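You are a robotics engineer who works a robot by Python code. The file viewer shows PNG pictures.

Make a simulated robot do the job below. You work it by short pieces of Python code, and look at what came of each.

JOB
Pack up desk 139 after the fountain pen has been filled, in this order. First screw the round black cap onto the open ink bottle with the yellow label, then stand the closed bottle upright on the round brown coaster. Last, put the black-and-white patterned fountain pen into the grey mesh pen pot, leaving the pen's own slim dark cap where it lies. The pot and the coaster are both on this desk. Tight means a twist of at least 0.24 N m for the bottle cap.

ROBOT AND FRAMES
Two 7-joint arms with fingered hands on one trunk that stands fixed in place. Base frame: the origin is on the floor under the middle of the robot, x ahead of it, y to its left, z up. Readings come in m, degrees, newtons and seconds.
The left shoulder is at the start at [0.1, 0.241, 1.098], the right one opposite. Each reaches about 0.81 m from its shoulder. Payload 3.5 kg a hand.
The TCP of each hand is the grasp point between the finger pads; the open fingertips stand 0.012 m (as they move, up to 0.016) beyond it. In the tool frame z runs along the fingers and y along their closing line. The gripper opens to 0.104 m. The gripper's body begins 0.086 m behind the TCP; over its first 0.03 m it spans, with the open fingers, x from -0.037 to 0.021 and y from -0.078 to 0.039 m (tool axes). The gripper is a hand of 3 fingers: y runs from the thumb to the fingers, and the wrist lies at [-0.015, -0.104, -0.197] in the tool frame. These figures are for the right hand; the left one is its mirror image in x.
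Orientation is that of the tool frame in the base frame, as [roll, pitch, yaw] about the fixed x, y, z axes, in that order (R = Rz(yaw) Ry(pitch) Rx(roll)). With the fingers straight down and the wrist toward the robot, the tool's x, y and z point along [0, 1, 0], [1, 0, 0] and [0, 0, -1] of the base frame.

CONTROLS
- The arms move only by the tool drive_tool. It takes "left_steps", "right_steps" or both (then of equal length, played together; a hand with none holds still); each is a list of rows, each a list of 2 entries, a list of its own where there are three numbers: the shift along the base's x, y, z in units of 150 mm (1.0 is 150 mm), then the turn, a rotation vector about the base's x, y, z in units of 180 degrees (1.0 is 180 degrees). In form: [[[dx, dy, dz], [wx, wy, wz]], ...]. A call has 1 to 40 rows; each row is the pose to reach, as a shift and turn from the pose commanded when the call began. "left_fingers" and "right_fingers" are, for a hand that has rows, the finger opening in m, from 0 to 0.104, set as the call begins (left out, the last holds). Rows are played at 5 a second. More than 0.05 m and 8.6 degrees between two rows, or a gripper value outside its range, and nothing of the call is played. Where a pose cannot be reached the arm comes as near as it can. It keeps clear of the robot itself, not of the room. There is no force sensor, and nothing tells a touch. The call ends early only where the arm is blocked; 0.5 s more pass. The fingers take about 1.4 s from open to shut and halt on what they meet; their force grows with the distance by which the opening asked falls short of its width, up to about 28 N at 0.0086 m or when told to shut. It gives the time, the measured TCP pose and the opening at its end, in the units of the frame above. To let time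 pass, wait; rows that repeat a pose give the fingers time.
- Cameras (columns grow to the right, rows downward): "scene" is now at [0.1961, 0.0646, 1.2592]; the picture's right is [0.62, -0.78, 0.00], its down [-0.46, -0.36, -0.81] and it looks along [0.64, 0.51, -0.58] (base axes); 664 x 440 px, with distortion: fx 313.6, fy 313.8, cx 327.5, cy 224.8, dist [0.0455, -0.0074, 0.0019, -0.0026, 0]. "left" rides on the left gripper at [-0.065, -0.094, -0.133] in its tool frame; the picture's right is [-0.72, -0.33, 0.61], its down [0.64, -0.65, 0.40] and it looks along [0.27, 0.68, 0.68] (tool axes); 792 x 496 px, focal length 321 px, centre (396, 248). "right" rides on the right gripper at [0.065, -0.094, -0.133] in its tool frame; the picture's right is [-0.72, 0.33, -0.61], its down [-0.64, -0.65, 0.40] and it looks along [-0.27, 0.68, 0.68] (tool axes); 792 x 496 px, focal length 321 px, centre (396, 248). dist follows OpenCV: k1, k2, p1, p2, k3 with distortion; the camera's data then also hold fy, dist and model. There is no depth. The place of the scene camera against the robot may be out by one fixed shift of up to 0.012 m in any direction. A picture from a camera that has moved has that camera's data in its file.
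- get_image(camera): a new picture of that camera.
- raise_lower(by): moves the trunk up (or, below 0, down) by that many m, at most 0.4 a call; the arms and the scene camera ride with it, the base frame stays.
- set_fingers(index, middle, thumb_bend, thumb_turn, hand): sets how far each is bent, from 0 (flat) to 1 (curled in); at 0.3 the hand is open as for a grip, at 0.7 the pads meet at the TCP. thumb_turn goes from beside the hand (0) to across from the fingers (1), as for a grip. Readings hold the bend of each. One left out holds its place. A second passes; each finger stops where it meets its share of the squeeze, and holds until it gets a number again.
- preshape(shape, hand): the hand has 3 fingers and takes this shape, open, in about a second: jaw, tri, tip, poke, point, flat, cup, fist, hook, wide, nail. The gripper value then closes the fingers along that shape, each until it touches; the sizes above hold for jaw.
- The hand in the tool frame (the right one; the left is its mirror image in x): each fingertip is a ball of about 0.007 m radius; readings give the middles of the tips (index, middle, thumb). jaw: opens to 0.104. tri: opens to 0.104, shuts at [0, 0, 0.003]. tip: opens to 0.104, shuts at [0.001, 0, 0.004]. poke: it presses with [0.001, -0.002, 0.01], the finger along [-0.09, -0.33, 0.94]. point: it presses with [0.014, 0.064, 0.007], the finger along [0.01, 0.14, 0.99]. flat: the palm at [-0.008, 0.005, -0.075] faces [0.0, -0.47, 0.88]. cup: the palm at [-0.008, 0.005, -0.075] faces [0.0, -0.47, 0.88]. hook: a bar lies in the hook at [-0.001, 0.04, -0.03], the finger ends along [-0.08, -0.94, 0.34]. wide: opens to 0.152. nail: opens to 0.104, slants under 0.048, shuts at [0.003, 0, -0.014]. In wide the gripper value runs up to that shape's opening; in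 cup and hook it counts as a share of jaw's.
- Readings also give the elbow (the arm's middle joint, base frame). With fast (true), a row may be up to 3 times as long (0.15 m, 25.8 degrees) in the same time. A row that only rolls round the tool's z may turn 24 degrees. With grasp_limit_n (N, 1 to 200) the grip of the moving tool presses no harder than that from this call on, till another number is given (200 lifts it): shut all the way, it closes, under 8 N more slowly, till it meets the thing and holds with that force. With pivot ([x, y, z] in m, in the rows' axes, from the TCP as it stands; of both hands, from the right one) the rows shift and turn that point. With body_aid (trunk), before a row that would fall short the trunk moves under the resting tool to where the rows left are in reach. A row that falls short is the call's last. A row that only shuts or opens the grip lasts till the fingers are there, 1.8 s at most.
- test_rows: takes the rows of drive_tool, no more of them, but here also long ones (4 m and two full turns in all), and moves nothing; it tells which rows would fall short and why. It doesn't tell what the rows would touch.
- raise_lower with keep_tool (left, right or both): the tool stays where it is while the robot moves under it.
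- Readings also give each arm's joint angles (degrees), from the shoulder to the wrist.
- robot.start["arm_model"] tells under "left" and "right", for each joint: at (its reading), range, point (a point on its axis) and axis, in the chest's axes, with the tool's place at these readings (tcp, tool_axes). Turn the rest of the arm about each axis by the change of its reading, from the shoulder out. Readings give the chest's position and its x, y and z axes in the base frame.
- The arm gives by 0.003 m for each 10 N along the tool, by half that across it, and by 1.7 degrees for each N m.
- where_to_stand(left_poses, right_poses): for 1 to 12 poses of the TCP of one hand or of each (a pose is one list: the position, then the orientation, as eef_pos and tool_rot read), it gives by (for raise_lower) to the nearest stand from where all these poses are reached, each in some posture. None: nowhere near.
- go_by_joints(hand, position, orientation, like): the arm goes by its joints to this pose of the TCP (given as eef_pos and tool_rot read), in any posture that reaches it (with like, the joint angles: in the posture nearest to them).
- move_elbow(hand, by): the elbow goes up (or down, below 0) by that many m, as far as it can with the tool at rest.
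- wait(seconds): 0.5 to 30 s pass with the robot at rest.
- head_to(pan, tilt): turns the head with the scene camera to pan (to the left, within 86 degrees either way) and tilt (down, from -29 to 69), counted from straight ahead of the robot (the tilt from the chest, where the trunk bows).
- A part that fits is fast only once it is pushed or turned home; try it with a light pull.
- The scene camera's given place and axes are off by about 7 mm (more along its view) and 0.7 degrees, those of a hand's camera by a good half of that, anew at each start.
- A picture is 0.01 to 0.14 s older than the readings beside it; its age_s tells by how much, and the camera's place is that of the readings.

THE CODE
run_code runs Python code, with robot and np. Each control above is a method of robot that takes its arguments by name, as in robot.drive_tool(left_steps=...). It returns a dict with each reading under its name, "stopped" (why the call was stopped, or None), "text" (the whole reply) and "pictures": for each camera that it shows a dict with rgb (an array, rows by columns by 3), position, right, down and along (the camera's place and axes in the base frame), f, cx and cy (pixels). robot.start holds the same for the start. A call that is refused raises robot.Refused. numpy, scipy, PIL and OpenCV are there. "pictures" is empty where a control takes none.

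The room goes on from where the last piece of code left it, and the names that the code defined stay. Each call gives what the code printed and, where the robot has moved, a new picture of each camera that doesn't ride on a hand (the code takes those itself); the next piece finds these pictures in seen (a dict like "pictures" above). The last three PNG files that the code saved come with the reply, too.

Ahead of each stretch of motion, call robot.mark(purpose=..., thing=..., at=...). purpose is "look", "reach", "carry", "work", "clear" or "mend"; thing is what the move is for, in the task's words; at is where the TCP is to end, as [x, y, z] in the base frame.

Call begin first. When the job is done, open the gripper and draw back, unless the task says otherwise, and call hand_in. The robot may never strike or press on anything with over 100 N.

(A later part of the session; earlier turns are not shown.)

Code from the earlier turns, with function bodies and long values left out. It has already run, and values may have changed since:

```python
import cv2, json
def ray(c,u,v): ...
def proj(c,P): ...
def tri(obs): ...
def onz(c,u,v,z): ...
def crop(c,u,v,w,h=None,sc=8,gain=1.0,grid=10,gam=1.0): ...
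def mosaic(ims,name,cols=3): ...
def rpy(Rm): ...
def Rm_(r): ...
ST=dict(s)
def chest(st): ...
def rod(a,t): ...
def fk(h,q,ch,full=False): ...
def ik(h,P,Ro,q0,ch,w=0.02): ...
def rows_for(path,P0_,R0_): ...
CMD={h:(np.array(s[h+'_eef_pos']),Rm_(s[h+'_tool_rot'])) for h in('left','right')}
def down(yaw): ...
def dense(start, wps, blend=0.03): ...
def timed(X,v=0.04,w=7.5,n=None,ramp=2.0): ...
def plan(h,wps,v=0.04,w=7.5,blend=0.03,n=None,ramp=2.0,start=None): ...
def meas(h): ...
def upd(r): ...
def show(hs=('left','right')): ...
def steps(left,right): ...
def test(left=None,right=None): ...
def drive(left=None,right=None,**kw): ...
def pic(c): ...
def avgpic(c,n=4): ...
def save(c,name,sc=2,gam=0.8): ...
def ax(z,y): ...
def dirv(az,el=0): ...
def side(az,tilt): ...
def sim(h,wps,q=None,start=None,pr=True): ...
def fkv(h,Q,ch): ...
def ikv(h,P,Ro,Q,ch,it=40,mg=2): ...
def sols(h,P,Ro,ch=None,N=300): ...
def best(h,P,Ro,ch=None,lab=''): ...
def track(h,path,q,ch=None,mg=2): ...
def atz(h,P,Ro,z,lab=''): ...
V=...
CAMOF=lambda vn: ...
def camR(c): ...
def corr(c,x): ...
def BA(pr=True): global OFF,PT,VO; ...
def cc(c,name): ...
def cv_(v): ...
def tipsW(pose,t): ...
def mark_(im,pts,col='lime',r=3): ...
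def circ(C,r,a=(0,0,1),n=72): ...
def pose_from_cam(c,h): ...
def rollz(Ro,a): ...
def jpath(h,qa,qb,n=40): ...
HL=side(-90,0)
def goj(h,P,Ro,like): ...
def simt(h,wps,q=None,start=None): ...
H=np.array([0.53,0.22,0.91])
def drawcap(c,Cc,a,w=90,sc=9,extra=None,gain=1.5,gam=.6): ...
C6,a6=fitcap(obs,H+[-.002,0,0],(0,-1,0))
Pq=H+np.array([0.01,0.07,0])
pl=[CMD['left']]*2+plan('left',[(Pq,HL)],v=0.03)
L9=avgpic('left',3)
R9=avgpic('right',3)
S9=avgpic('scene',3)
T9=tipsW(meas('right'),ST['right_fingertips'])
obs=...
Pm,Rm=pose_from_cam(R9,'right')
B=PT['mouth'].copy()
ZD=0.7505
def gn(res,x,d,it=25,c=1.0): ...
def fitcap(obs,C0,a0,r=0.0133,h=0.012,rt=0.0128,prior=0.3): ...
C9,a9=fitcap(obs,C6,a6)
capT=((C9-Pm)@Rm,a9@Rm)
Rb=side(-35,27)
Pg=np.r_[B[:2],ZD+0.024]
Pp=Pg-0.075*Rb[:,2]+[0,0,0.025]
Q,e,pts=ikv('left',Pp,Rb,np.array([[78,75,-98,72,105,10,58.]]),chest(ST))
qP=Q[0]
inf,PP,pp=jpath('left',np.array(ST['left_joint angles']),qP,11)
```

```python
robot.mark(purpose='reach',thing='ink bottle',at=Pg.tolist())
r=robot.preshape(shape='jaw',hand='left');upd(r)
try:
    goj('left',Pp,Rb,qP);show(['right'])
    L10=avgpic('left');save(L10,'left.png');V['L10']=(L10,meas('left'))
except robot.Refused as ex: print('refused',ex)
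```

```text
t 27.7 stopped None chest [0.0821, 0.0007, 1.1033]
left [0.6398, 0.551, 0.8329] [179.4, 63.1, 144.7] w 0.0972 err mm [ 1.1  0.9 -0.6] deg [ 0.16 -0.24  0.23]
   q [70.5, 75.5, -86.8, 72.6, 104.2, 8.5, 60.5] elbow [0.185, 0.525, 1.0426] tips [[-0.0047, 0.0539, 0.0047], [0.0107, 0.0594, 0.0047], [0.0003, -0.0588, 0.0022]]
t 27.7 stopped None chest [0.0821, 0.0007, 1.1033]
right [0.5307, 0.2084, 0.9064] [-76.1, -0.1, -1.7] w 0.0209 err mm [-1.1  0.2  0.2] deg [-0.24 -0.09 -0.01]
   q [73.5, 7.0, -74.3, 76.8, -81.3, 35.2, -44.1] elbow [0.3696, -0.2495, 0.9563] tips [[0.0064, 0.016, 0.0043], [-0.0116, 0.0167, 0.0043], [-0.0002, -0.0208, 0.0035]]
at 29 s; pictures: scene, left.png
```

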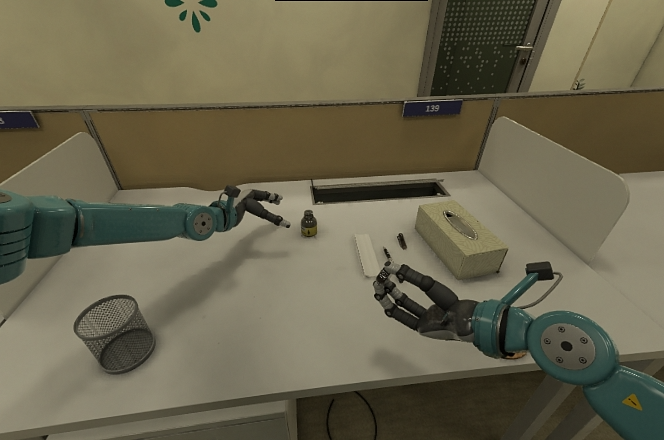

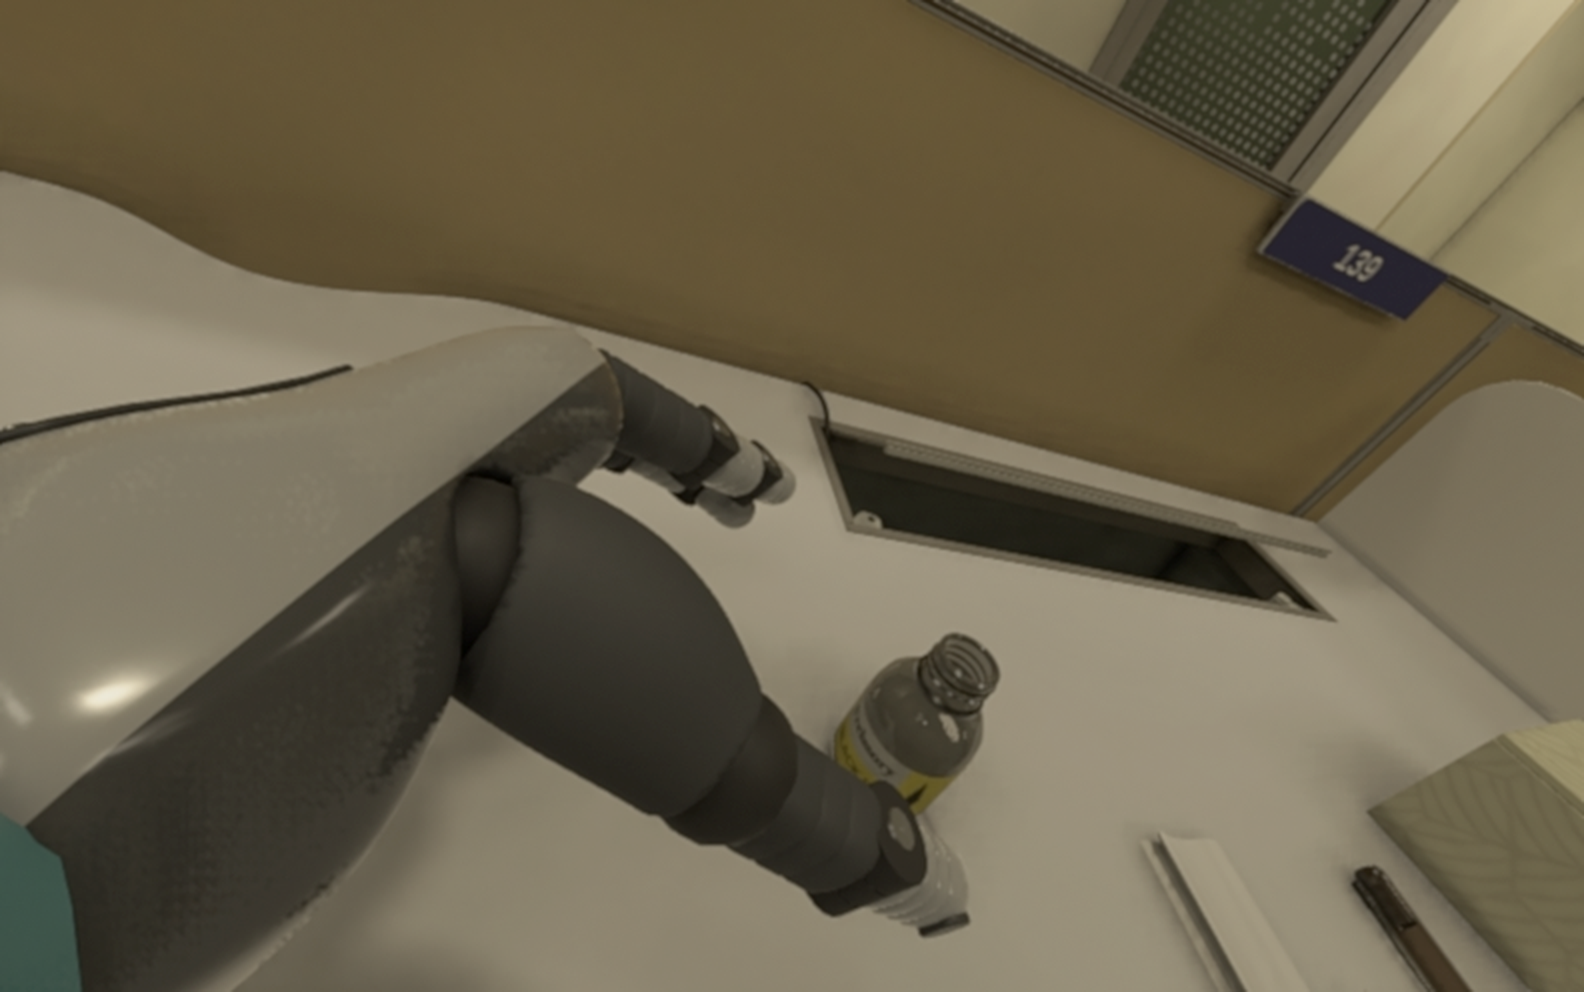

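```python
R10=pic('right')
def drawbot(c,M,w=120,sc=6,extra=None,gam=.7,dz0=0.03,a=(0,0,1)):
    a=np.array(a,float)
    u,v=proj(c,M-dz0*a)[0];im=crop(c,u,v,w,sc=sc,gain=1.3,gam=gam)
    for dz,r_,col in((0,.0105,'lime'),(.0135,.0115,'blue'),(.027,.020,'red'),(.0645,.020,'red')): mark_(im,proj(c,circ(M-dz*a,r_,a)),col,r=1.2)
    if extra is not None: mark_(im,proj(c,extra),'blue')
    return im
mosaic([drawcap(cc(R10,'right'),C9,a9,80,9,T9),drawbot(cc(L10,'left'),B)],'a.png',2)
c=cc(L10,'left')
mosaic([mark_(crop(c,*proj(c,PT[f])[0],w,sc=sc,gain=1.3,gam=.9,grid=5),proj(c,PT[f]),r=2) for f,w,sc in(('mouth',56,10),('tray',28,20),('tisA',28,20),('towA',28,20),('cornerR',28,20))],'b.png')
```

```text
at 31 s; pictures: a.png, b.png
```

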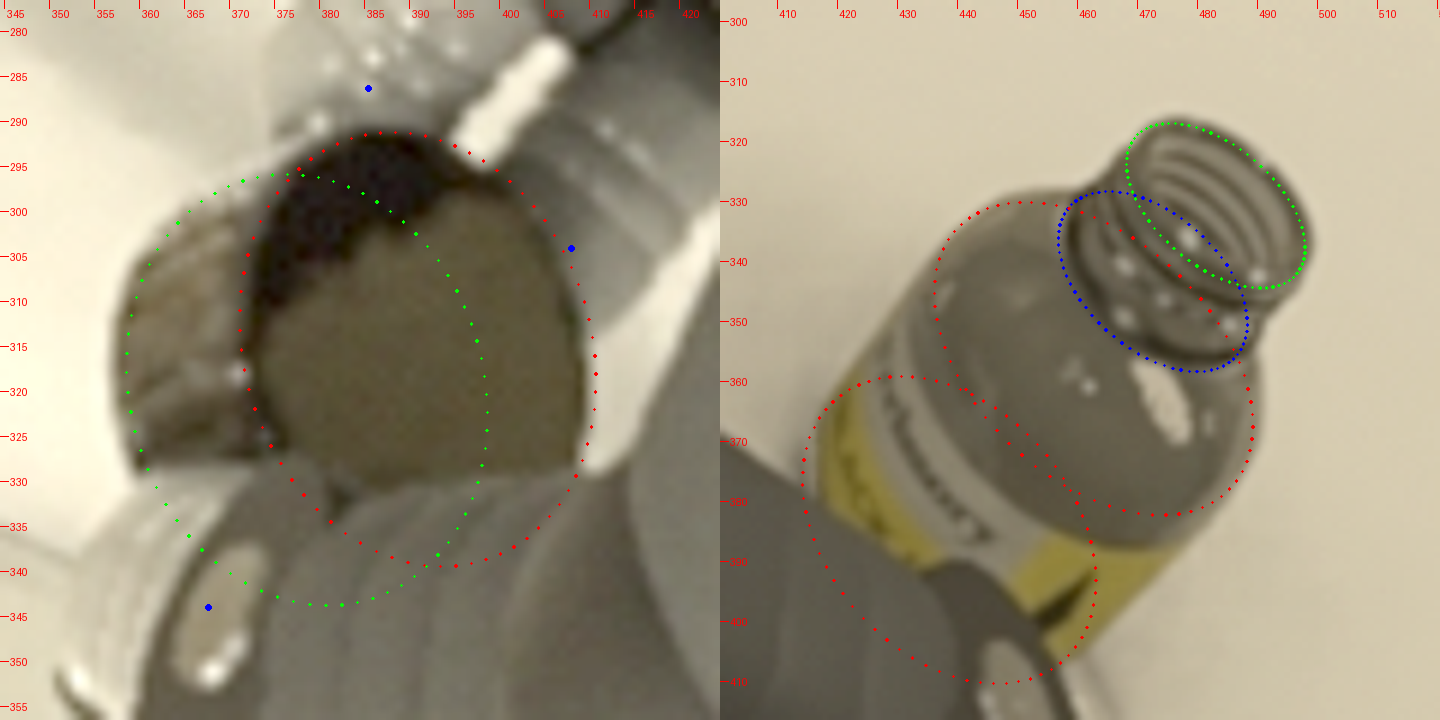

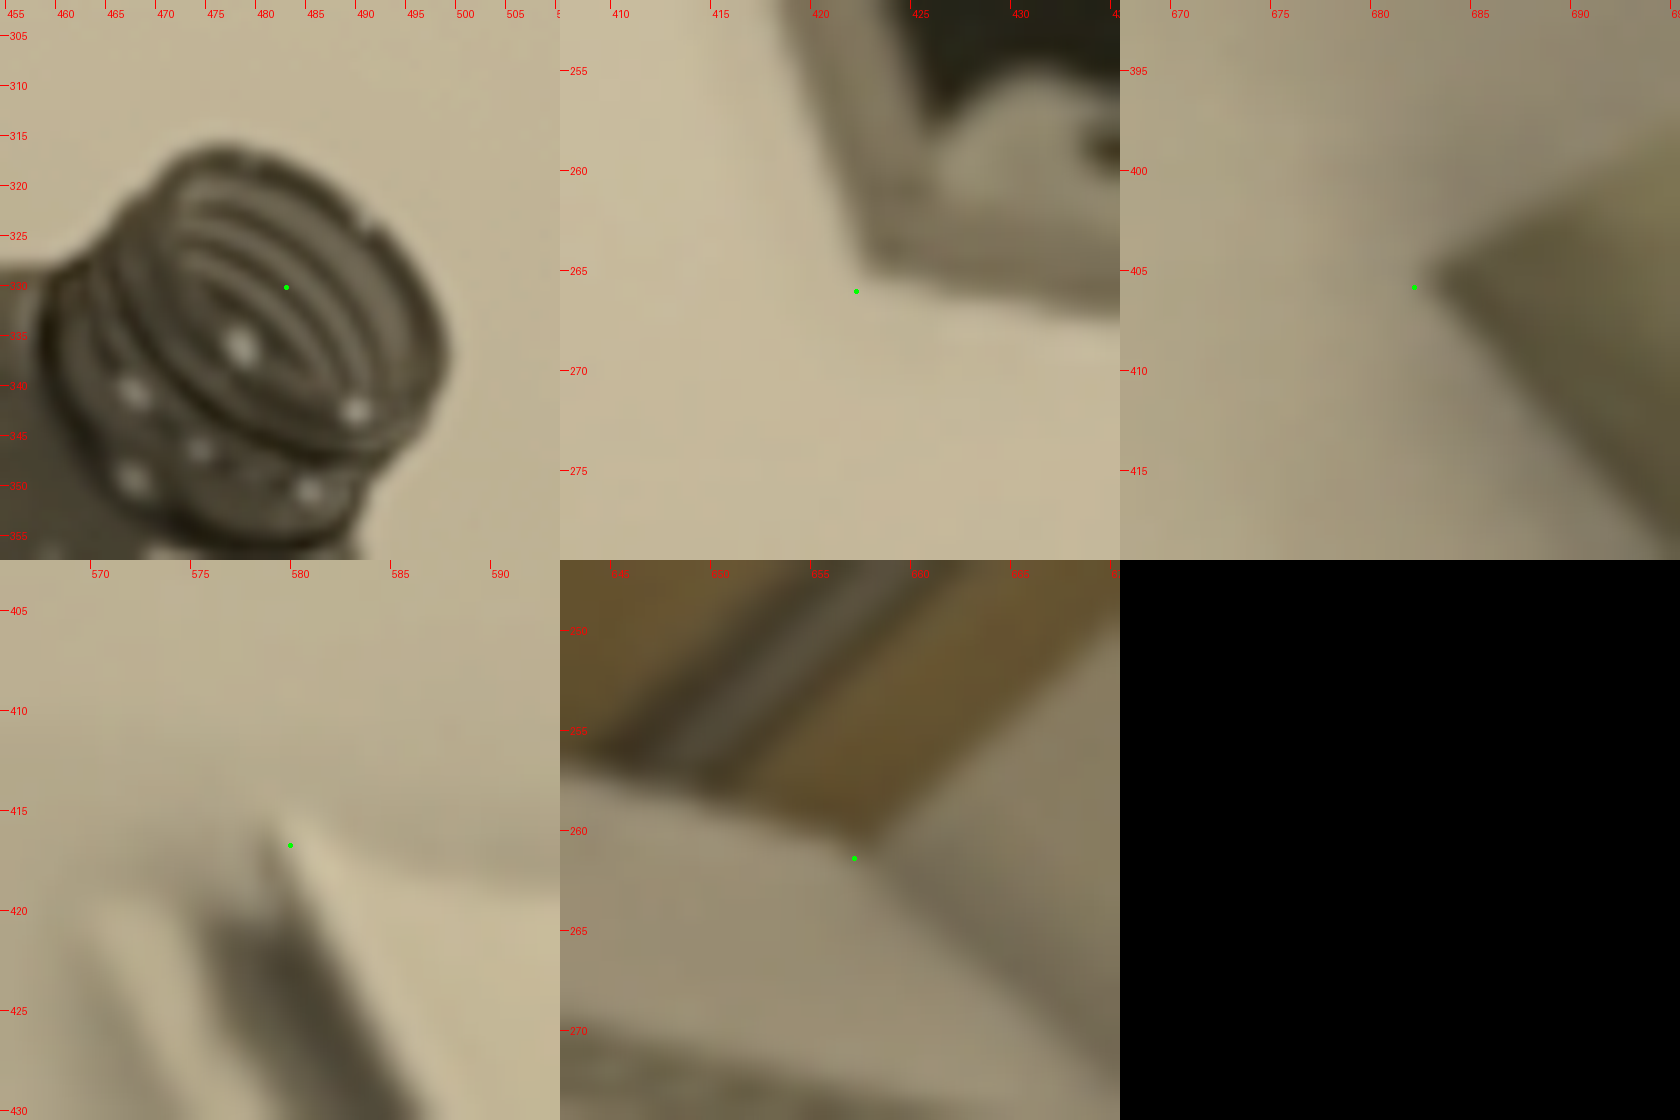

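```python
cS=cv_('S');cR=cv_('R0')
print('edge',[onz(cS,*uv,ZD)[:2].sum().round(3) for uv in((100,419),(330,391.5),(600,358))],[onz(cR,*uv,ZD)[:2].sum().round(3) for uv in((100,358),(400,305))])
print('coaster r',[np.linalg.norm(onz(cR,*uv,0.755)[:2]-onz(cR,302.6,288.3,0.755)[:2]).round(4) for uv in((277,287),(328.5,290),(303,263),(305,314))],onz(cR,302.6,288.3,0.755),onz(cS,498.8,333.5,0.755))
for Wt in((0.555,0.135),(0.58,0.11)):
    for ys in([150,160,170,180,190],[130,100,80,70,60,50]):
        t=robot.test_rows(**steps(None,[([*Wt,0.89],down(130))]+[([*Wt,0.82],down(y)) for y in ys]));print(Wt,ys,t['text'].split('\n')[0][:170])
qR=np.array(ST['right_joint angles'])
Q,e,pts=ikv('right',np.array([0.555,0.135,0.89]),down(180),np.array([[95,-3,-91,54,107,-55,-41.]]),chest(ST));qS=Q[0];print(qS,e)
inf,PP,pp=jpath('right',qR,qS,11);print(inf);print(np.c_[PP,pp[:,5]].round(2))
Pg=np.r_[B[:2],ZD+0.026]+0.0015*Rb[:,1]
pl=plan('left',[(Pg-0.03*Rb[:,2],Rb),(Pg,Rb)],v=0.025,blend=0.02)
print(track('left',pl,ST['left_joint angles'])[-1][2][3])
t=test(pl)
if 'every row is in reach' in t['text']:
    robot.mark(purpose='reach',thing='ink bottle',at=Pg.tolist())
    drive(pl,left_fingers=0.068)
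    L11=pic('left');T=tipsW(meas('left'),ST['left_fingertips']);Pm,Rm=pose_from_cam(L11,'left');print((np.r_[B[:2],Pm[2]]-Pm)@Rm,Pm)
    drawbot(cc(L11,'left'),B,200,4,T).save('a.png')
```

```text
edge [np.float64(0.632), np.float64(0.622), np.float64(0.632)] [np.float64(0.629), np.float64(0.634)]
coaster r [np.float64(0.0463), np.float64(0.0519), np.float64(0.0502), np.float64(0.0473)] [0.671  0.0451 0.755 ] [0.6737 0.0406 0.755 ]
(0.555, 0.135) [150, 160, 170, 180, 190] right hand would fall short: row 3, 4, 5 (row 3: joint 7 at its end (1 is at the shoulder); short by 0.001 m and 5.0 degrees; another posture of the arm reaches the last 
(0.555, 0.135) [130, 100, 80, 70, 60, 50] right hand would fall short: row 6, 7 (row 6: joint 2 at its end (1 is at the shoulder); short by 0.0 m and 3.0 degrees; no clear posture reaches the last pose from here;
(0.58, 0.11) [150, 160, 170, 180, 190] right hand would fall short: row 3, 4, 5 (row 3: joint 7 at its end (1 is at the shoulder); short by 0.001 m and 11.0 degrees; another posture of the arm reaches the last
(0.58, 0.11) [130, 100, 80, 70, 60, 50] right hand would fall short: row 7 (row 7: joint 2 at its end (1 is at the shoulder); short by 0.001 m and 5.0 degrees; the last pose is in reach with the trunk moved by 
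[100.8521  -3.6398 -88.7033  54.965  108.9322 -59.075  -37.4334] [0.]
{'len': np.float64(0.48), 'dev': np.float64(0.18), 'rot': np.float64(194.0), 'zmin': np.float64(0.88)}
[[ 0.53  0.21  0.91  0.51 -0.01  0.96]
 [ 0.56  0.22  0.96  0.52 -0.    0.97]
 [ 0.59  0.21  0.99  0.52  0.    0.98]
 [ 0.64  0.2   1.01  0.53  0.01  0.99]
 [ 0.68  0.19  1.01  0.54  0.01  1.  ]
 [ 0.71  0.17  0.99  0.54  0.02  1.02]
 [ 0.72  0.15  0.95  0.55  0.02  1.03]
 [ 0.7   0.14  0.92  0.56  0.02  1.04]
 [ 0.67  0.13  0.89  0.56  0.03  1.06]
 [ 0.62  0.13  0.88  0.57  0.03  1.07]
 [ 0.55  0.14  0.89  0.57  0.03  1.09]]
[0.251  0.485  0.9988]
every row is in reach
left fingertips at the last pose, as now bent (base frame): [[0.732, 0.555, 0.78], [0.727, 0.562, 0.765], [0.662, 0.464, 0.776]]
t 36.0 stopped None chest [0.0818, -0.0006, 1.1026]
left [0.6953, 0.5123, 0.7757] [179.6, 63.1, 144.8] w 0.0703 err mm [ 1.  -0.7 -0.8] deg [ 0.09 -0.19  0.16]
   q [71.0, 58.9, -91.0, 55.2, 97.4, 11.9, 69.0] elbow [0.2524, 0.4818, 0.9997] tips [[-0.006, 0.0412, 0.0039], [0.0108, 0.0404, 0.0038], [0.0001, -0.0419, 0.0036]]
[ 0.001   0.     -0.0019] [0.6952 0.5106 0.7763]
at 36 s; pictures: scene, a.png
```

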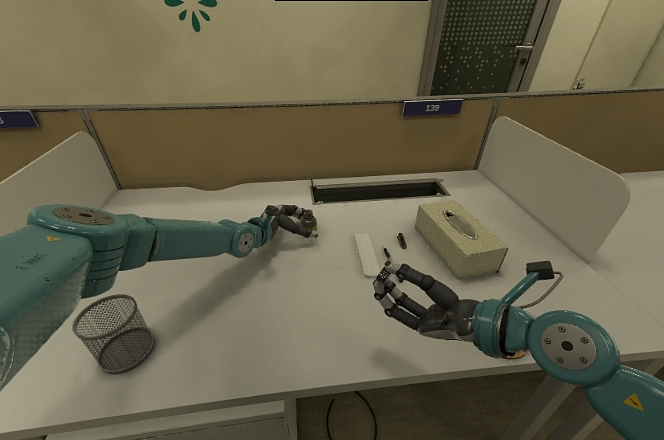

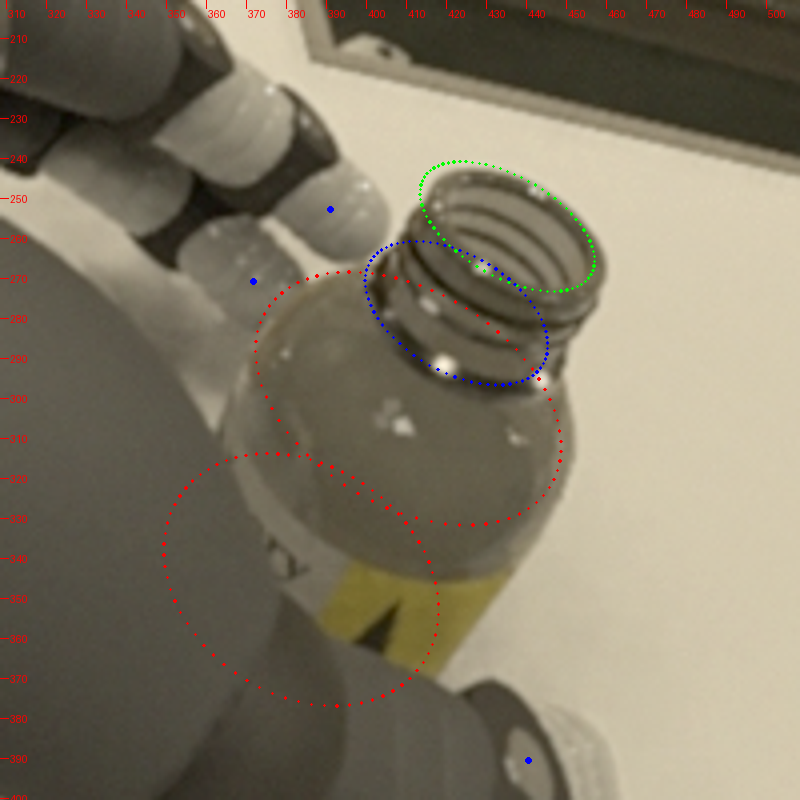

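```python
drive([CMD['left']],left_fingers=0.0,grasp_limit_n=200);show(['right'])
L12=pic('left');T=tipsW(meas('left'),ST['left_fingertips'])
drawbot(cc(L12,'left'),B,200,4,T).save('a.png')
W=np.array([0.555,0.135]);RW=side(-85,27)
zg=CMD['left'][0][2]
PW=np.r_[W,zg]+RW@np.array([-0.001,0.001,0.002])*[1,1,0]
pl=plan('left',[(CMD['left'][0]+[0,0,0.045],Rb),(PW+[0,0,0.045],RW),(PW,RW)],v=0.026,w=5,blend=0.035,ramp=3)
o=track('left',pl,ST['left_joint angles']);print(len(pl))
for (P_,_),(q,e,pts) in list(zip(pl,o))[::2]: print(P_.round(3),q.round(0),round(e*1000,1),pts[3].round(2),pts[5].round(2))
PRa=np.r_[W,0.895]
pr=plan('right',[(PRa,down(158))],w=8);print(len(pr))
o=track('right',pr,ST['right_joint angles'])
for (P_,R__),(q,e,pts) in list(zip(pr,o))[::3]: print(P_.round(3),R__[:,2].round(2),q.round(0),round(e*1000,1),pts[3].round(2),pts[5].round(2))
t=test(pl,pr)
```

```text
t 38.0 stopped None chest [0.0818, -0.0006, 1.1026]
left [0.6953, 0.5126, 0.7758] [179.6, 63.1, 144.9] w 0.0338 err mm [ 1.  -0.4 -0.7] deg [ 0.09 -0.19  0.26]
   q [71.0, 58.9, -91.0, 55.2, 97.6, 11.8, 68.8] elbow [0.2524, 0.4818, 0.9997] tips [[-0.0062, 0.0203, 0.0044], [0.0114, 0.0232, 0.0036], [-0.0006, -0.0271, 0.0025]]
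t 38.0 stopped None chest [0.0818, -0.0006, 1.1026]
right [0.5308, 0.2083, 0.9065] [-76.1, -0.2, -1.7] w 0.0218 err mm [-1.   0.1  0.3] deg [-0.24 -0.19 -0.01]
   q [73.8, 7.1, -74.3, 77.1, -81.4, 35.1, -43.7] elbow [0.3662, -0.2487, 0.9588] tips [[0.0064, 0.016, 0.0043], [-0.0116, 0.0167, 0.0043], [-0.0008, -0.0199, 0.0023]]
22
[0.694 0.513 0.781] [ 71.  60. -91.  56.  97.  11.  69.] 0.0 [0.25 0.49 1.  ] [0.48 0.53 0.86]
[0.692 0.508 0.813] [ 77.  64. -95.  64. 116.   9.  51.] 0.0 [0.24 0.5  1.03] [0.48 0.53 0.89]
[0.676 0.463 0.821] [ 81.  68. -99.  74. 120.  11.  45.] 0.0 [0.23 0.51 1.04] [0.47 0.51 0.9 ]
[0.659 0.416 0.822] [  81.   69. -100.   82.  119.   12.   43.] 0.0 [0.22 0.51 1.04] [0.46 0.48 0.9 ]
[0.642 0.37  0.822] [  81.   70. -100.   88.  118.   12.   41.] 0.0 [0.22 0.51 1.04] [0.45 0.46 0.9 ]
[0.625 0.323 0.822] [  81.   70. -101.   94.  117.   12.   38.] 0.0 [0.22 0.51 1.04] [0.44 0.43 0.9 ]
[0.608 0.276 0.822] [  82.   69. -102.   98.  117.   11.   36.] 0.0 [0.23 0.51 1.04] [0.44 0.4  0.9 ]
[0.591 0.229 0.822] [  83.   66. -104.  101.  118.   11.   33.] 0.0 [0.24 0.5  1.04] [0.44 0.37 0.9 ]
[0.574 0.183 0.821] [  85.   63. -106.  104.  119.   11.   29.] 0.0 [0.25 0.5  1.04] [0.44 0.34 0.9 ]
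[0.558 0.138 0.813] [  84.   59. -107.  105.  118.   11.   29.] 0.0 [0.27 0.48 1.03] [0.44 0.31 0.89]
[0.556 0.133 0.781] [ 74.  56. -98. 100. 105.   9.  37.] 0.0 [0.27 0.47 1.  ] [0.44 0.31 0.86]
23
[0.532 0.207 0.906] [0.   0.97 0.24] [ 74.   7. -74.  76. -80.  36. -47.] 0.0 [ 0.37 -0.25  0.96] [ 0.51 -0.01  0.96]
[0.535 0.198 0.905] [-0.28  0.95  0.14] [ 75.   4. -70.  66. -75.  48. -76.] 0.0 [ 0.37 -0.23  0.97] [ 0.55 -0.02  0.97]
[0.538 0.187 0.903] [-0.53  0.85 -0.06] [  80.   -1.  -68.   55.  -74.   59. -102.] 0.0 [ 0.38 -0.21  0.99] [ 0.58 -0.01  0.99]
[0.542 0.177 0.901] [-0.66  0.68 -0.31] [  85.   -5.  -68.   46.  -76.   65. -125.] 0.0 [ 0.39 -0.19  1.02] [ 0.6  -0.    1.02]
[0.545 0.166 0.9  ] [-0.67  0.48 -0.57] [  90.   -7.  -70.   43.  -80.   68. -144.] 0.0 [ 0.39 -0.18  1.04] [0.6  0.01 1.05]
[0.548 0.156 0.898] [-0.54  0.28 -0.79] [  93.   -7.  -73.   47.  -85.   67. -159.] 0.0 [ 0.39 -0.18  1.05] [0.59 0.02 1.07]
[0.552 0.145 0.897] [-0.31  0.11 -0.95] [  95.   -4.  -77.   58.  -92.   64. -170.] 0.0 [ 0.4  -0.19  1.06] [0.56 0.03 1.09]
[0.555 0.136 0.895] [-0.03  0.01 -1.  ] [  99.    0.  -84.   69.  -96.   57. -170.] 29.8 [ 0.4  -0.21  1.08] [0.53 0.03 1.09]
right hand would fall short: row 21, 22, 23 (row 21: joint 7 at its end (1 is at the shoulder); short by 0.003 m and 8.0 degrees; another posture of the arm reaches the last pose; with body_aid the robot looks for a place from which the rows are in reach)
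left fingertips at the last pose, as now bent (base frame): [[0.577, 0.128, 0.78], [0.579, 0.137, 0.765], [0.53, 0.128, 0.775]]
right fingertips at the last pose, as now bent (base frame): [[0.555, 0.152, 0.891], [0.57, 0.146, 0.891], [0.547, 0.117, 0.892]]
at 38 s; pictures: scene, a.png
```

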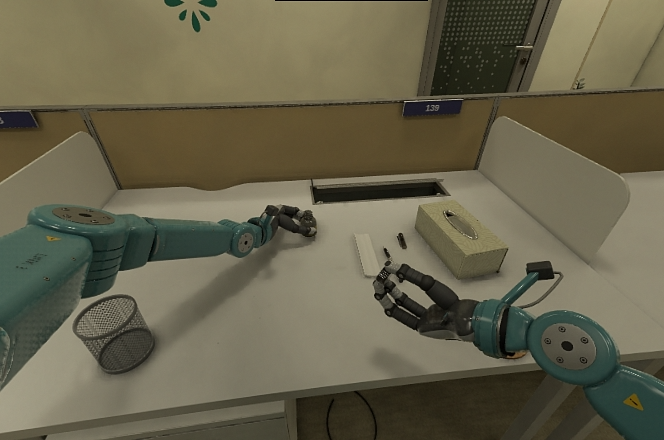

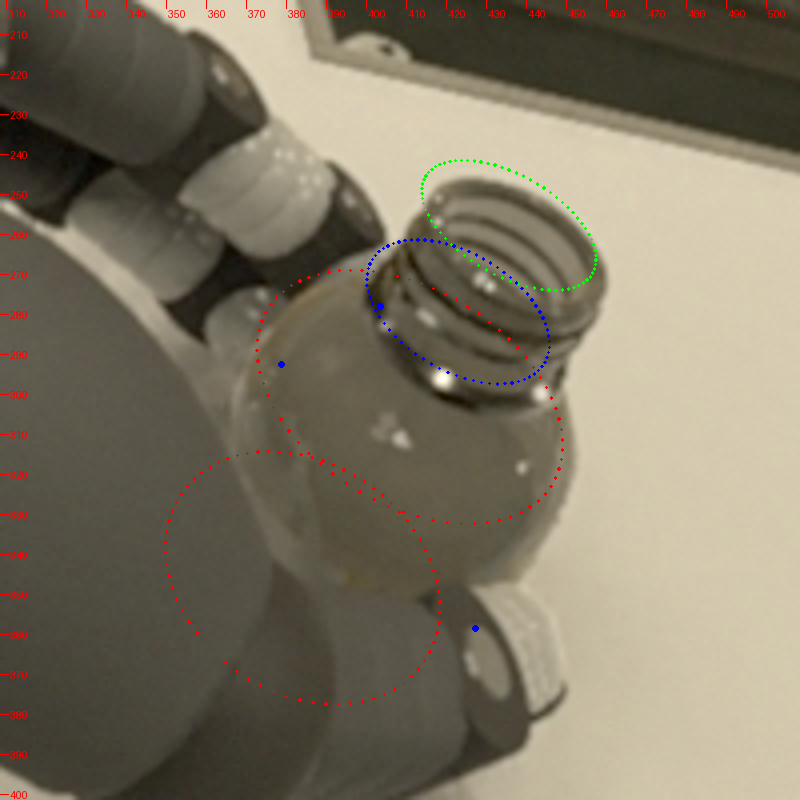

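```python
for yw in(153,150,145):
    pr=plan('right',[(PRa,down(yw))],w=8.3,ramp=1.5);t=test(pl,pr)
    if 'every row is in reach' in t['text']: break
print(yw,len(pr),len(pl))
if 'every row is in reach' in t['text']:
    pl=plan('left',[(CMD['left'][0]+[0,0,0.045],Rb),(PW+[0,0,0.045],RW),(PW,RW)],v=0.026,w=5,blend=0.035,ramp=3,n=26)
    robot.mark(purpose='carry',thing='ink bottle',at=PW.tolist())
    drive(pl,pr)
    L13=pic('left');R13=pic('right');S13=pic('scene');save(L13,'left.png');save(R13,'right.png')
```

```text
every row is in reach
left fingertips at the last pose, as now bent (base frame): [[0.577, 0.128, 0.78], [0.579, 0.137, 0.765], [0.53, 0.128, 0.775]]
right fingertips at the last pose, as now bent (base frame): [[0.556, 0.152, 0.891], [0.571, 0.144, 0.891], [0.545, 0.117, 0.892]]
153 22 22
t 43.5 stopped None chest [0.0806, -0.0002, 1.1016]
left [0.5567, 0.1316, 0.7769] [179.5, 63.2, 94.7] w 0.0277 err mm [ 0.5 -1.3  0.4] deg [-0.18 -0.24  0.15]
   q [73.5, 55.8, -98.8, 99.4, 104.2, 9.9, 37.2] elbow [0.268, 0.4762, 0.9977] tips [[-0.0043, 0.0209, 0.0042], [0.0108, 0.022, 0.004], [0.0002, -0.0255, 0.0025]]
right [0.5541, 0.1355, 0.8955] [180.0, 0.0, 153.0] w 0.0235 err mm [-0.9  0.5  0.5] deg [ 0. -0.  0.]
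   q [105.3, 1.2, -94.3, 72.7, -93.2, 50.0, -169.2] elbow [0.4016, -0.2205, 1.1047] tips [[0.0064, 0.016, 0.0043], [-0.0116, 0.0167, 0.0043], [0.0002, -0.0199, 0.0019]]
at 43 s; pictures: scene, left.png, right.png
```

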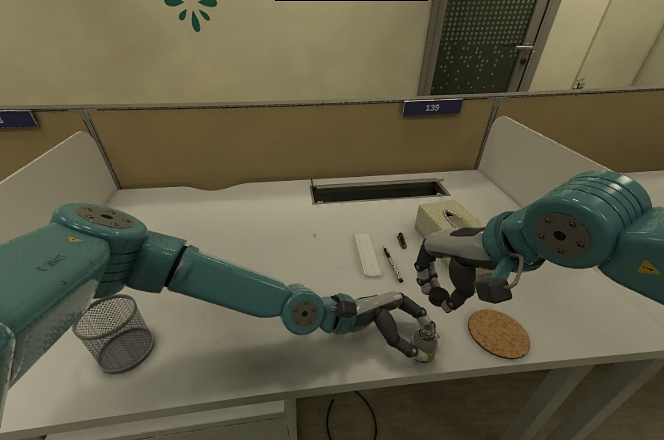

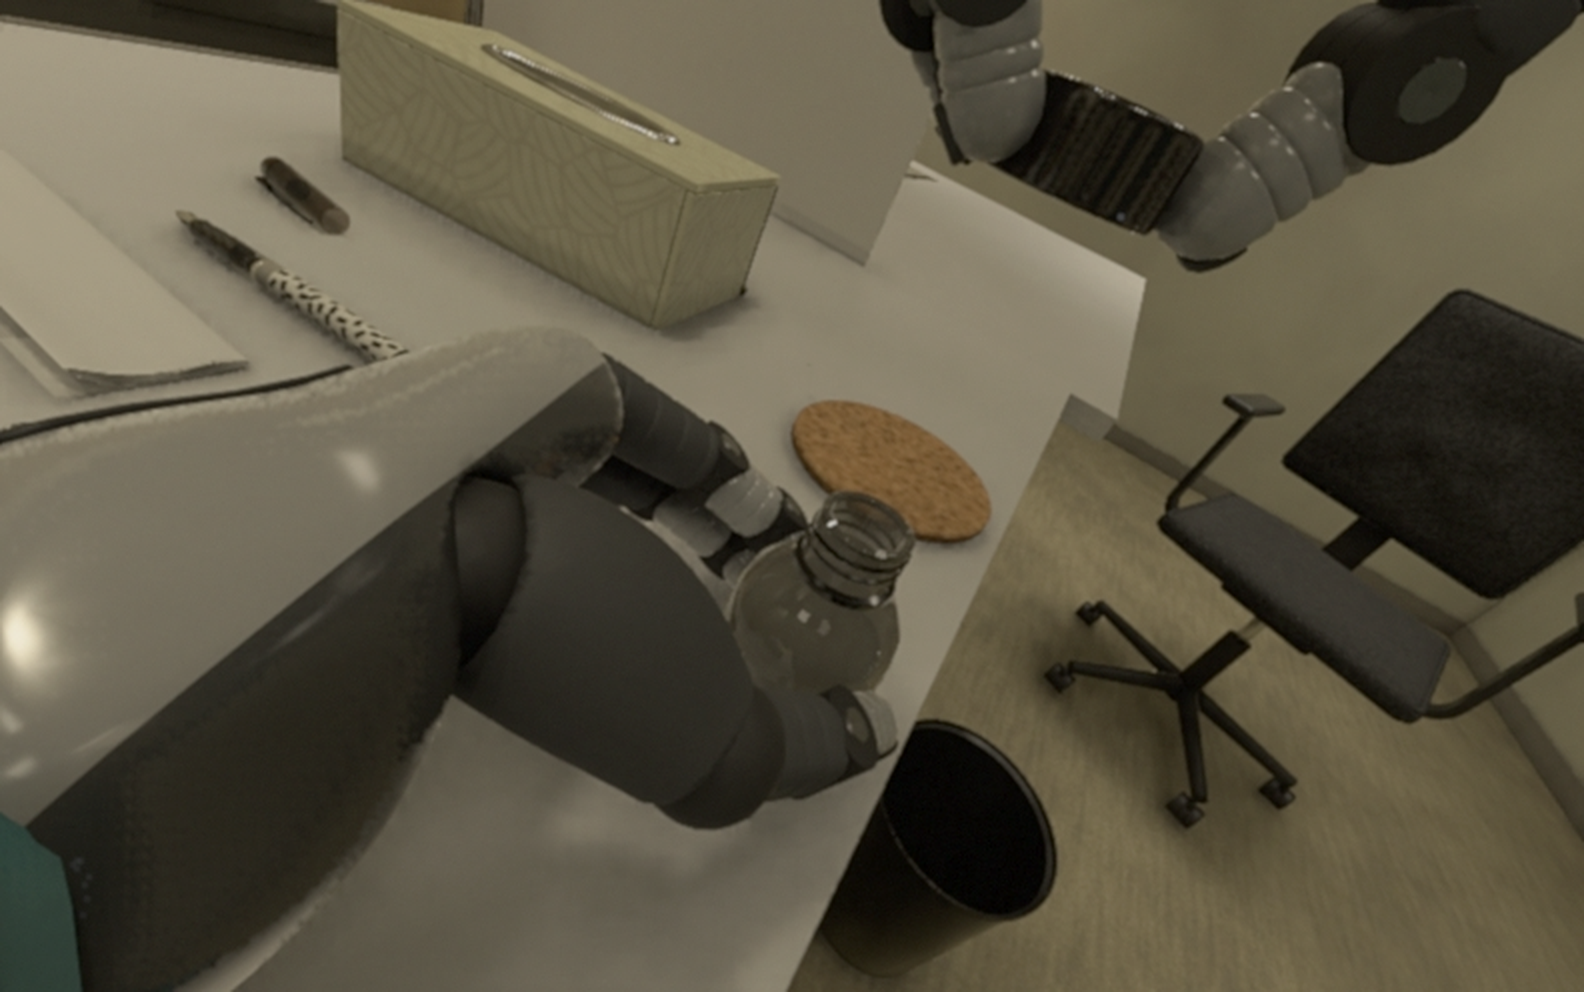

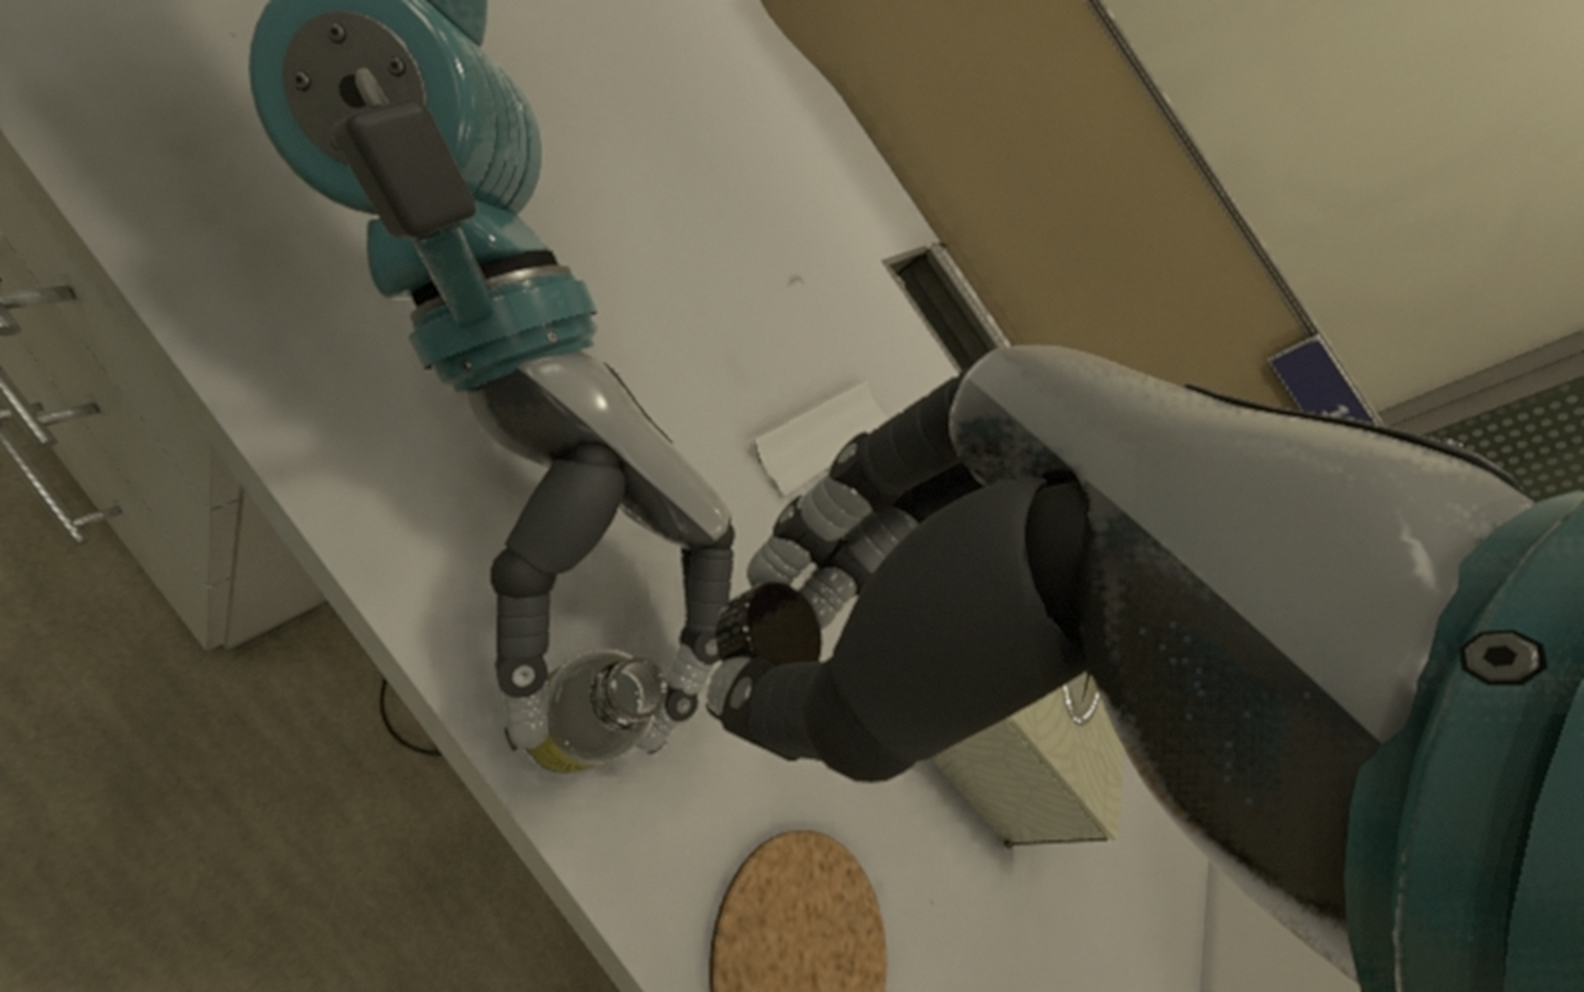

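```python
V['L13']=(L13,meas('left'));V['R13']=(R13,meas('right'))
Pm,Rm=pose_from_cam(R13,'right');C13=Pm+Rm@capT[0];a13=Rm@np.array([0,0,-1.]);print(Pm,pose_from_cam(L13,'left')[0])
cl,cr=cc(L13,'left'),cc(R13,'right')
M13,e=tri([(cl,433.5,263.3),(cr,317,343)]);print(M13,e)
TL=tipsW(meas('left'),ST['left_fingertips']);TR_=tipsW(meas('right'),ST['right_fingertips'])
mosaic([drawbot(cl,M13,110,7,TL,dz0=0.018),drawbot(cr,M13,96,8,TL),drawcap(cl,C13,a13,128,6,TR_),drawcap(cr,C13,a13,77,10,TR_)],'a.png',2)
```

```text
[0.5537 0.1351 0.8934] [0.5569 0.1307 0.7773]
[0.5522 0.1349 0.8152] [0.0003, 0.0003]
at 43 s; pictures: a.png
```

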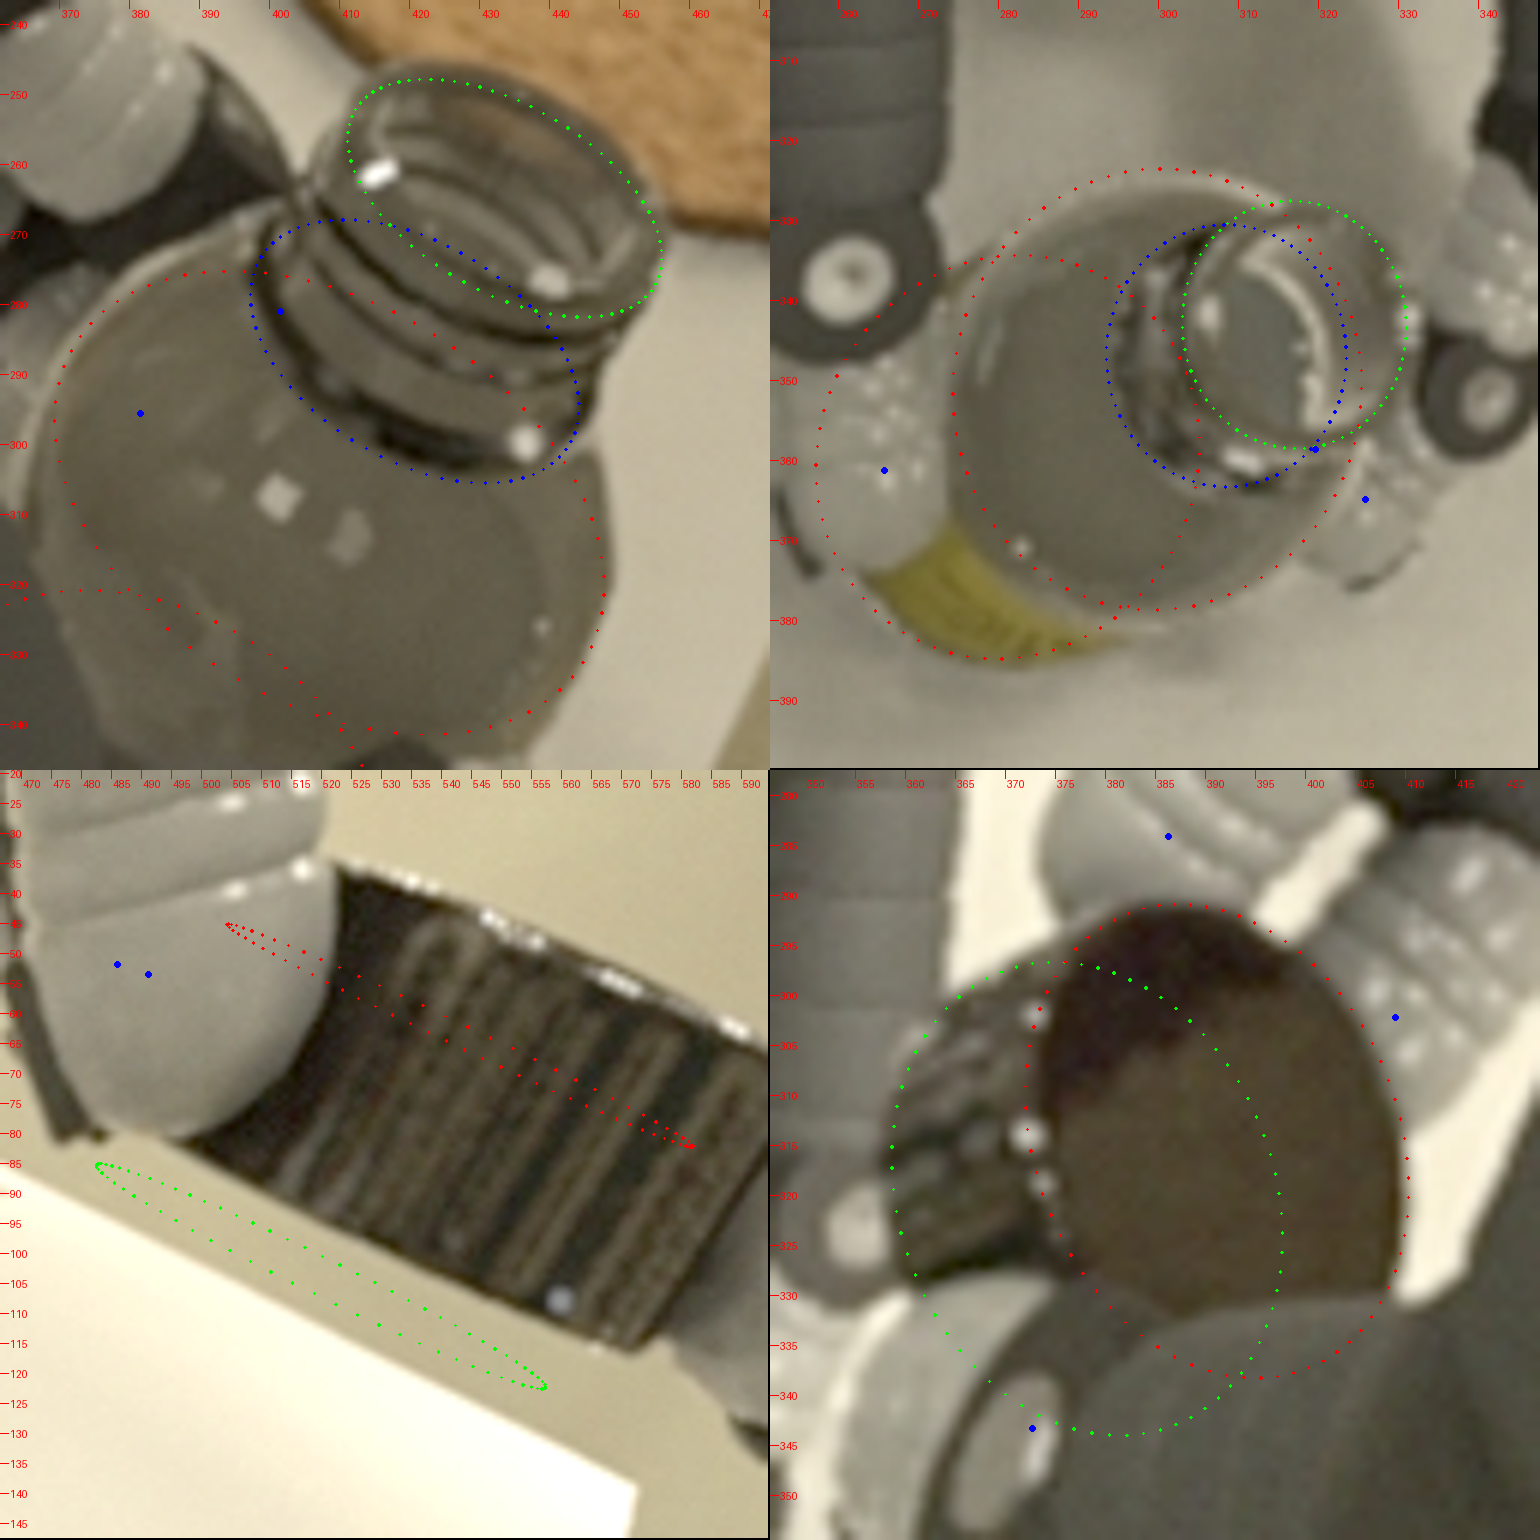

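```python
rtop=[(387,290.3),(378.5,294),(374,302),(372,312),(374,322),(398,294.7),(404.5,302),(408.5,312),(410,323)];rrim=[(366,298.3),(360,305),(357.3,315),(358.3,324),(372,295.5)]
obs=[(cr,'top',rtop),(cr,'rim',rrim),(cl,'sil',[(524,35.3),(540,39.5),(560,47.5),(580,58),(596,66.5),(500,83.5),(520,93),(540,102.5),(560,112),(591,89),(581,105)])]
for h_ in(0.012,0.013,0.014):
    C13,a13=fitcap(obs,Pm+Rm@capT[0],[0,0,1.],h=h_);print(h_,C13,a13,(C13-Pm)@Rm,a13@Rm)
C13,a13=fitcap(obs,Pm+Rm@capT[0],[0,0,1.],h=0.013)
def drawcap(c,Cc,a,w=90,sc=9,extra=None,gain=1.5,gam=.6):
    u,v=proj(c,Cc+0.006*a)[0];im=crop(c,u,v,w,sc=sc,gain=gain,gam=gam,grid=5 if sc>6 else 10)
    mark_(im,proj(c,circ(Cc,0.0133,a)),r=1.2);mark_(im,proj(c,circ(Cc+.013*a,0.0128,a)),'red',r=1.2)
    if extra is not None: mark_(im,proj(c,extra),'blue')
    return im
mosaic([drawcap(cl,C13,a13,154,5,TR_),drawcap(cr,C13,a13,77,10,TR_)],'a.png',2)
```

```text
rms 0.4 sd [0.0002 0.0002 0.0001 0.0084 0.0111]
0.012 [0.5532 0.1333 0.8858] [ 0.0646 -0.0443  0.9969] [-0.0003 -0.0018  0.0076] [-0.0818 -0.0085 -0.9966]
rms 0.44 sd [0.0002 0.0002 0.0001 0.0083 0.0107]
0.013 [0.5534 0.1331 0.8852] [ 0.0318 -0.0174  0.9993] [-0.0006 -0.0019  0.0082] [-0.0405  0.0006 -0.9992]
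rms 1.72 sd [0.0002 0.0002 0.0001 0.0158 0.0113]
0.014 [0.5537 0.1328 0.8846] [ 0.0053 -0.0038  1.    ] [-0.001  -0.002   0.0088] [-0.0106  0.0008 -0.9999]
rms 0.44 sd [0.0002 0.0002 0.0001 0.0083 0.0107]
at 43 s; pictures: a.png
```

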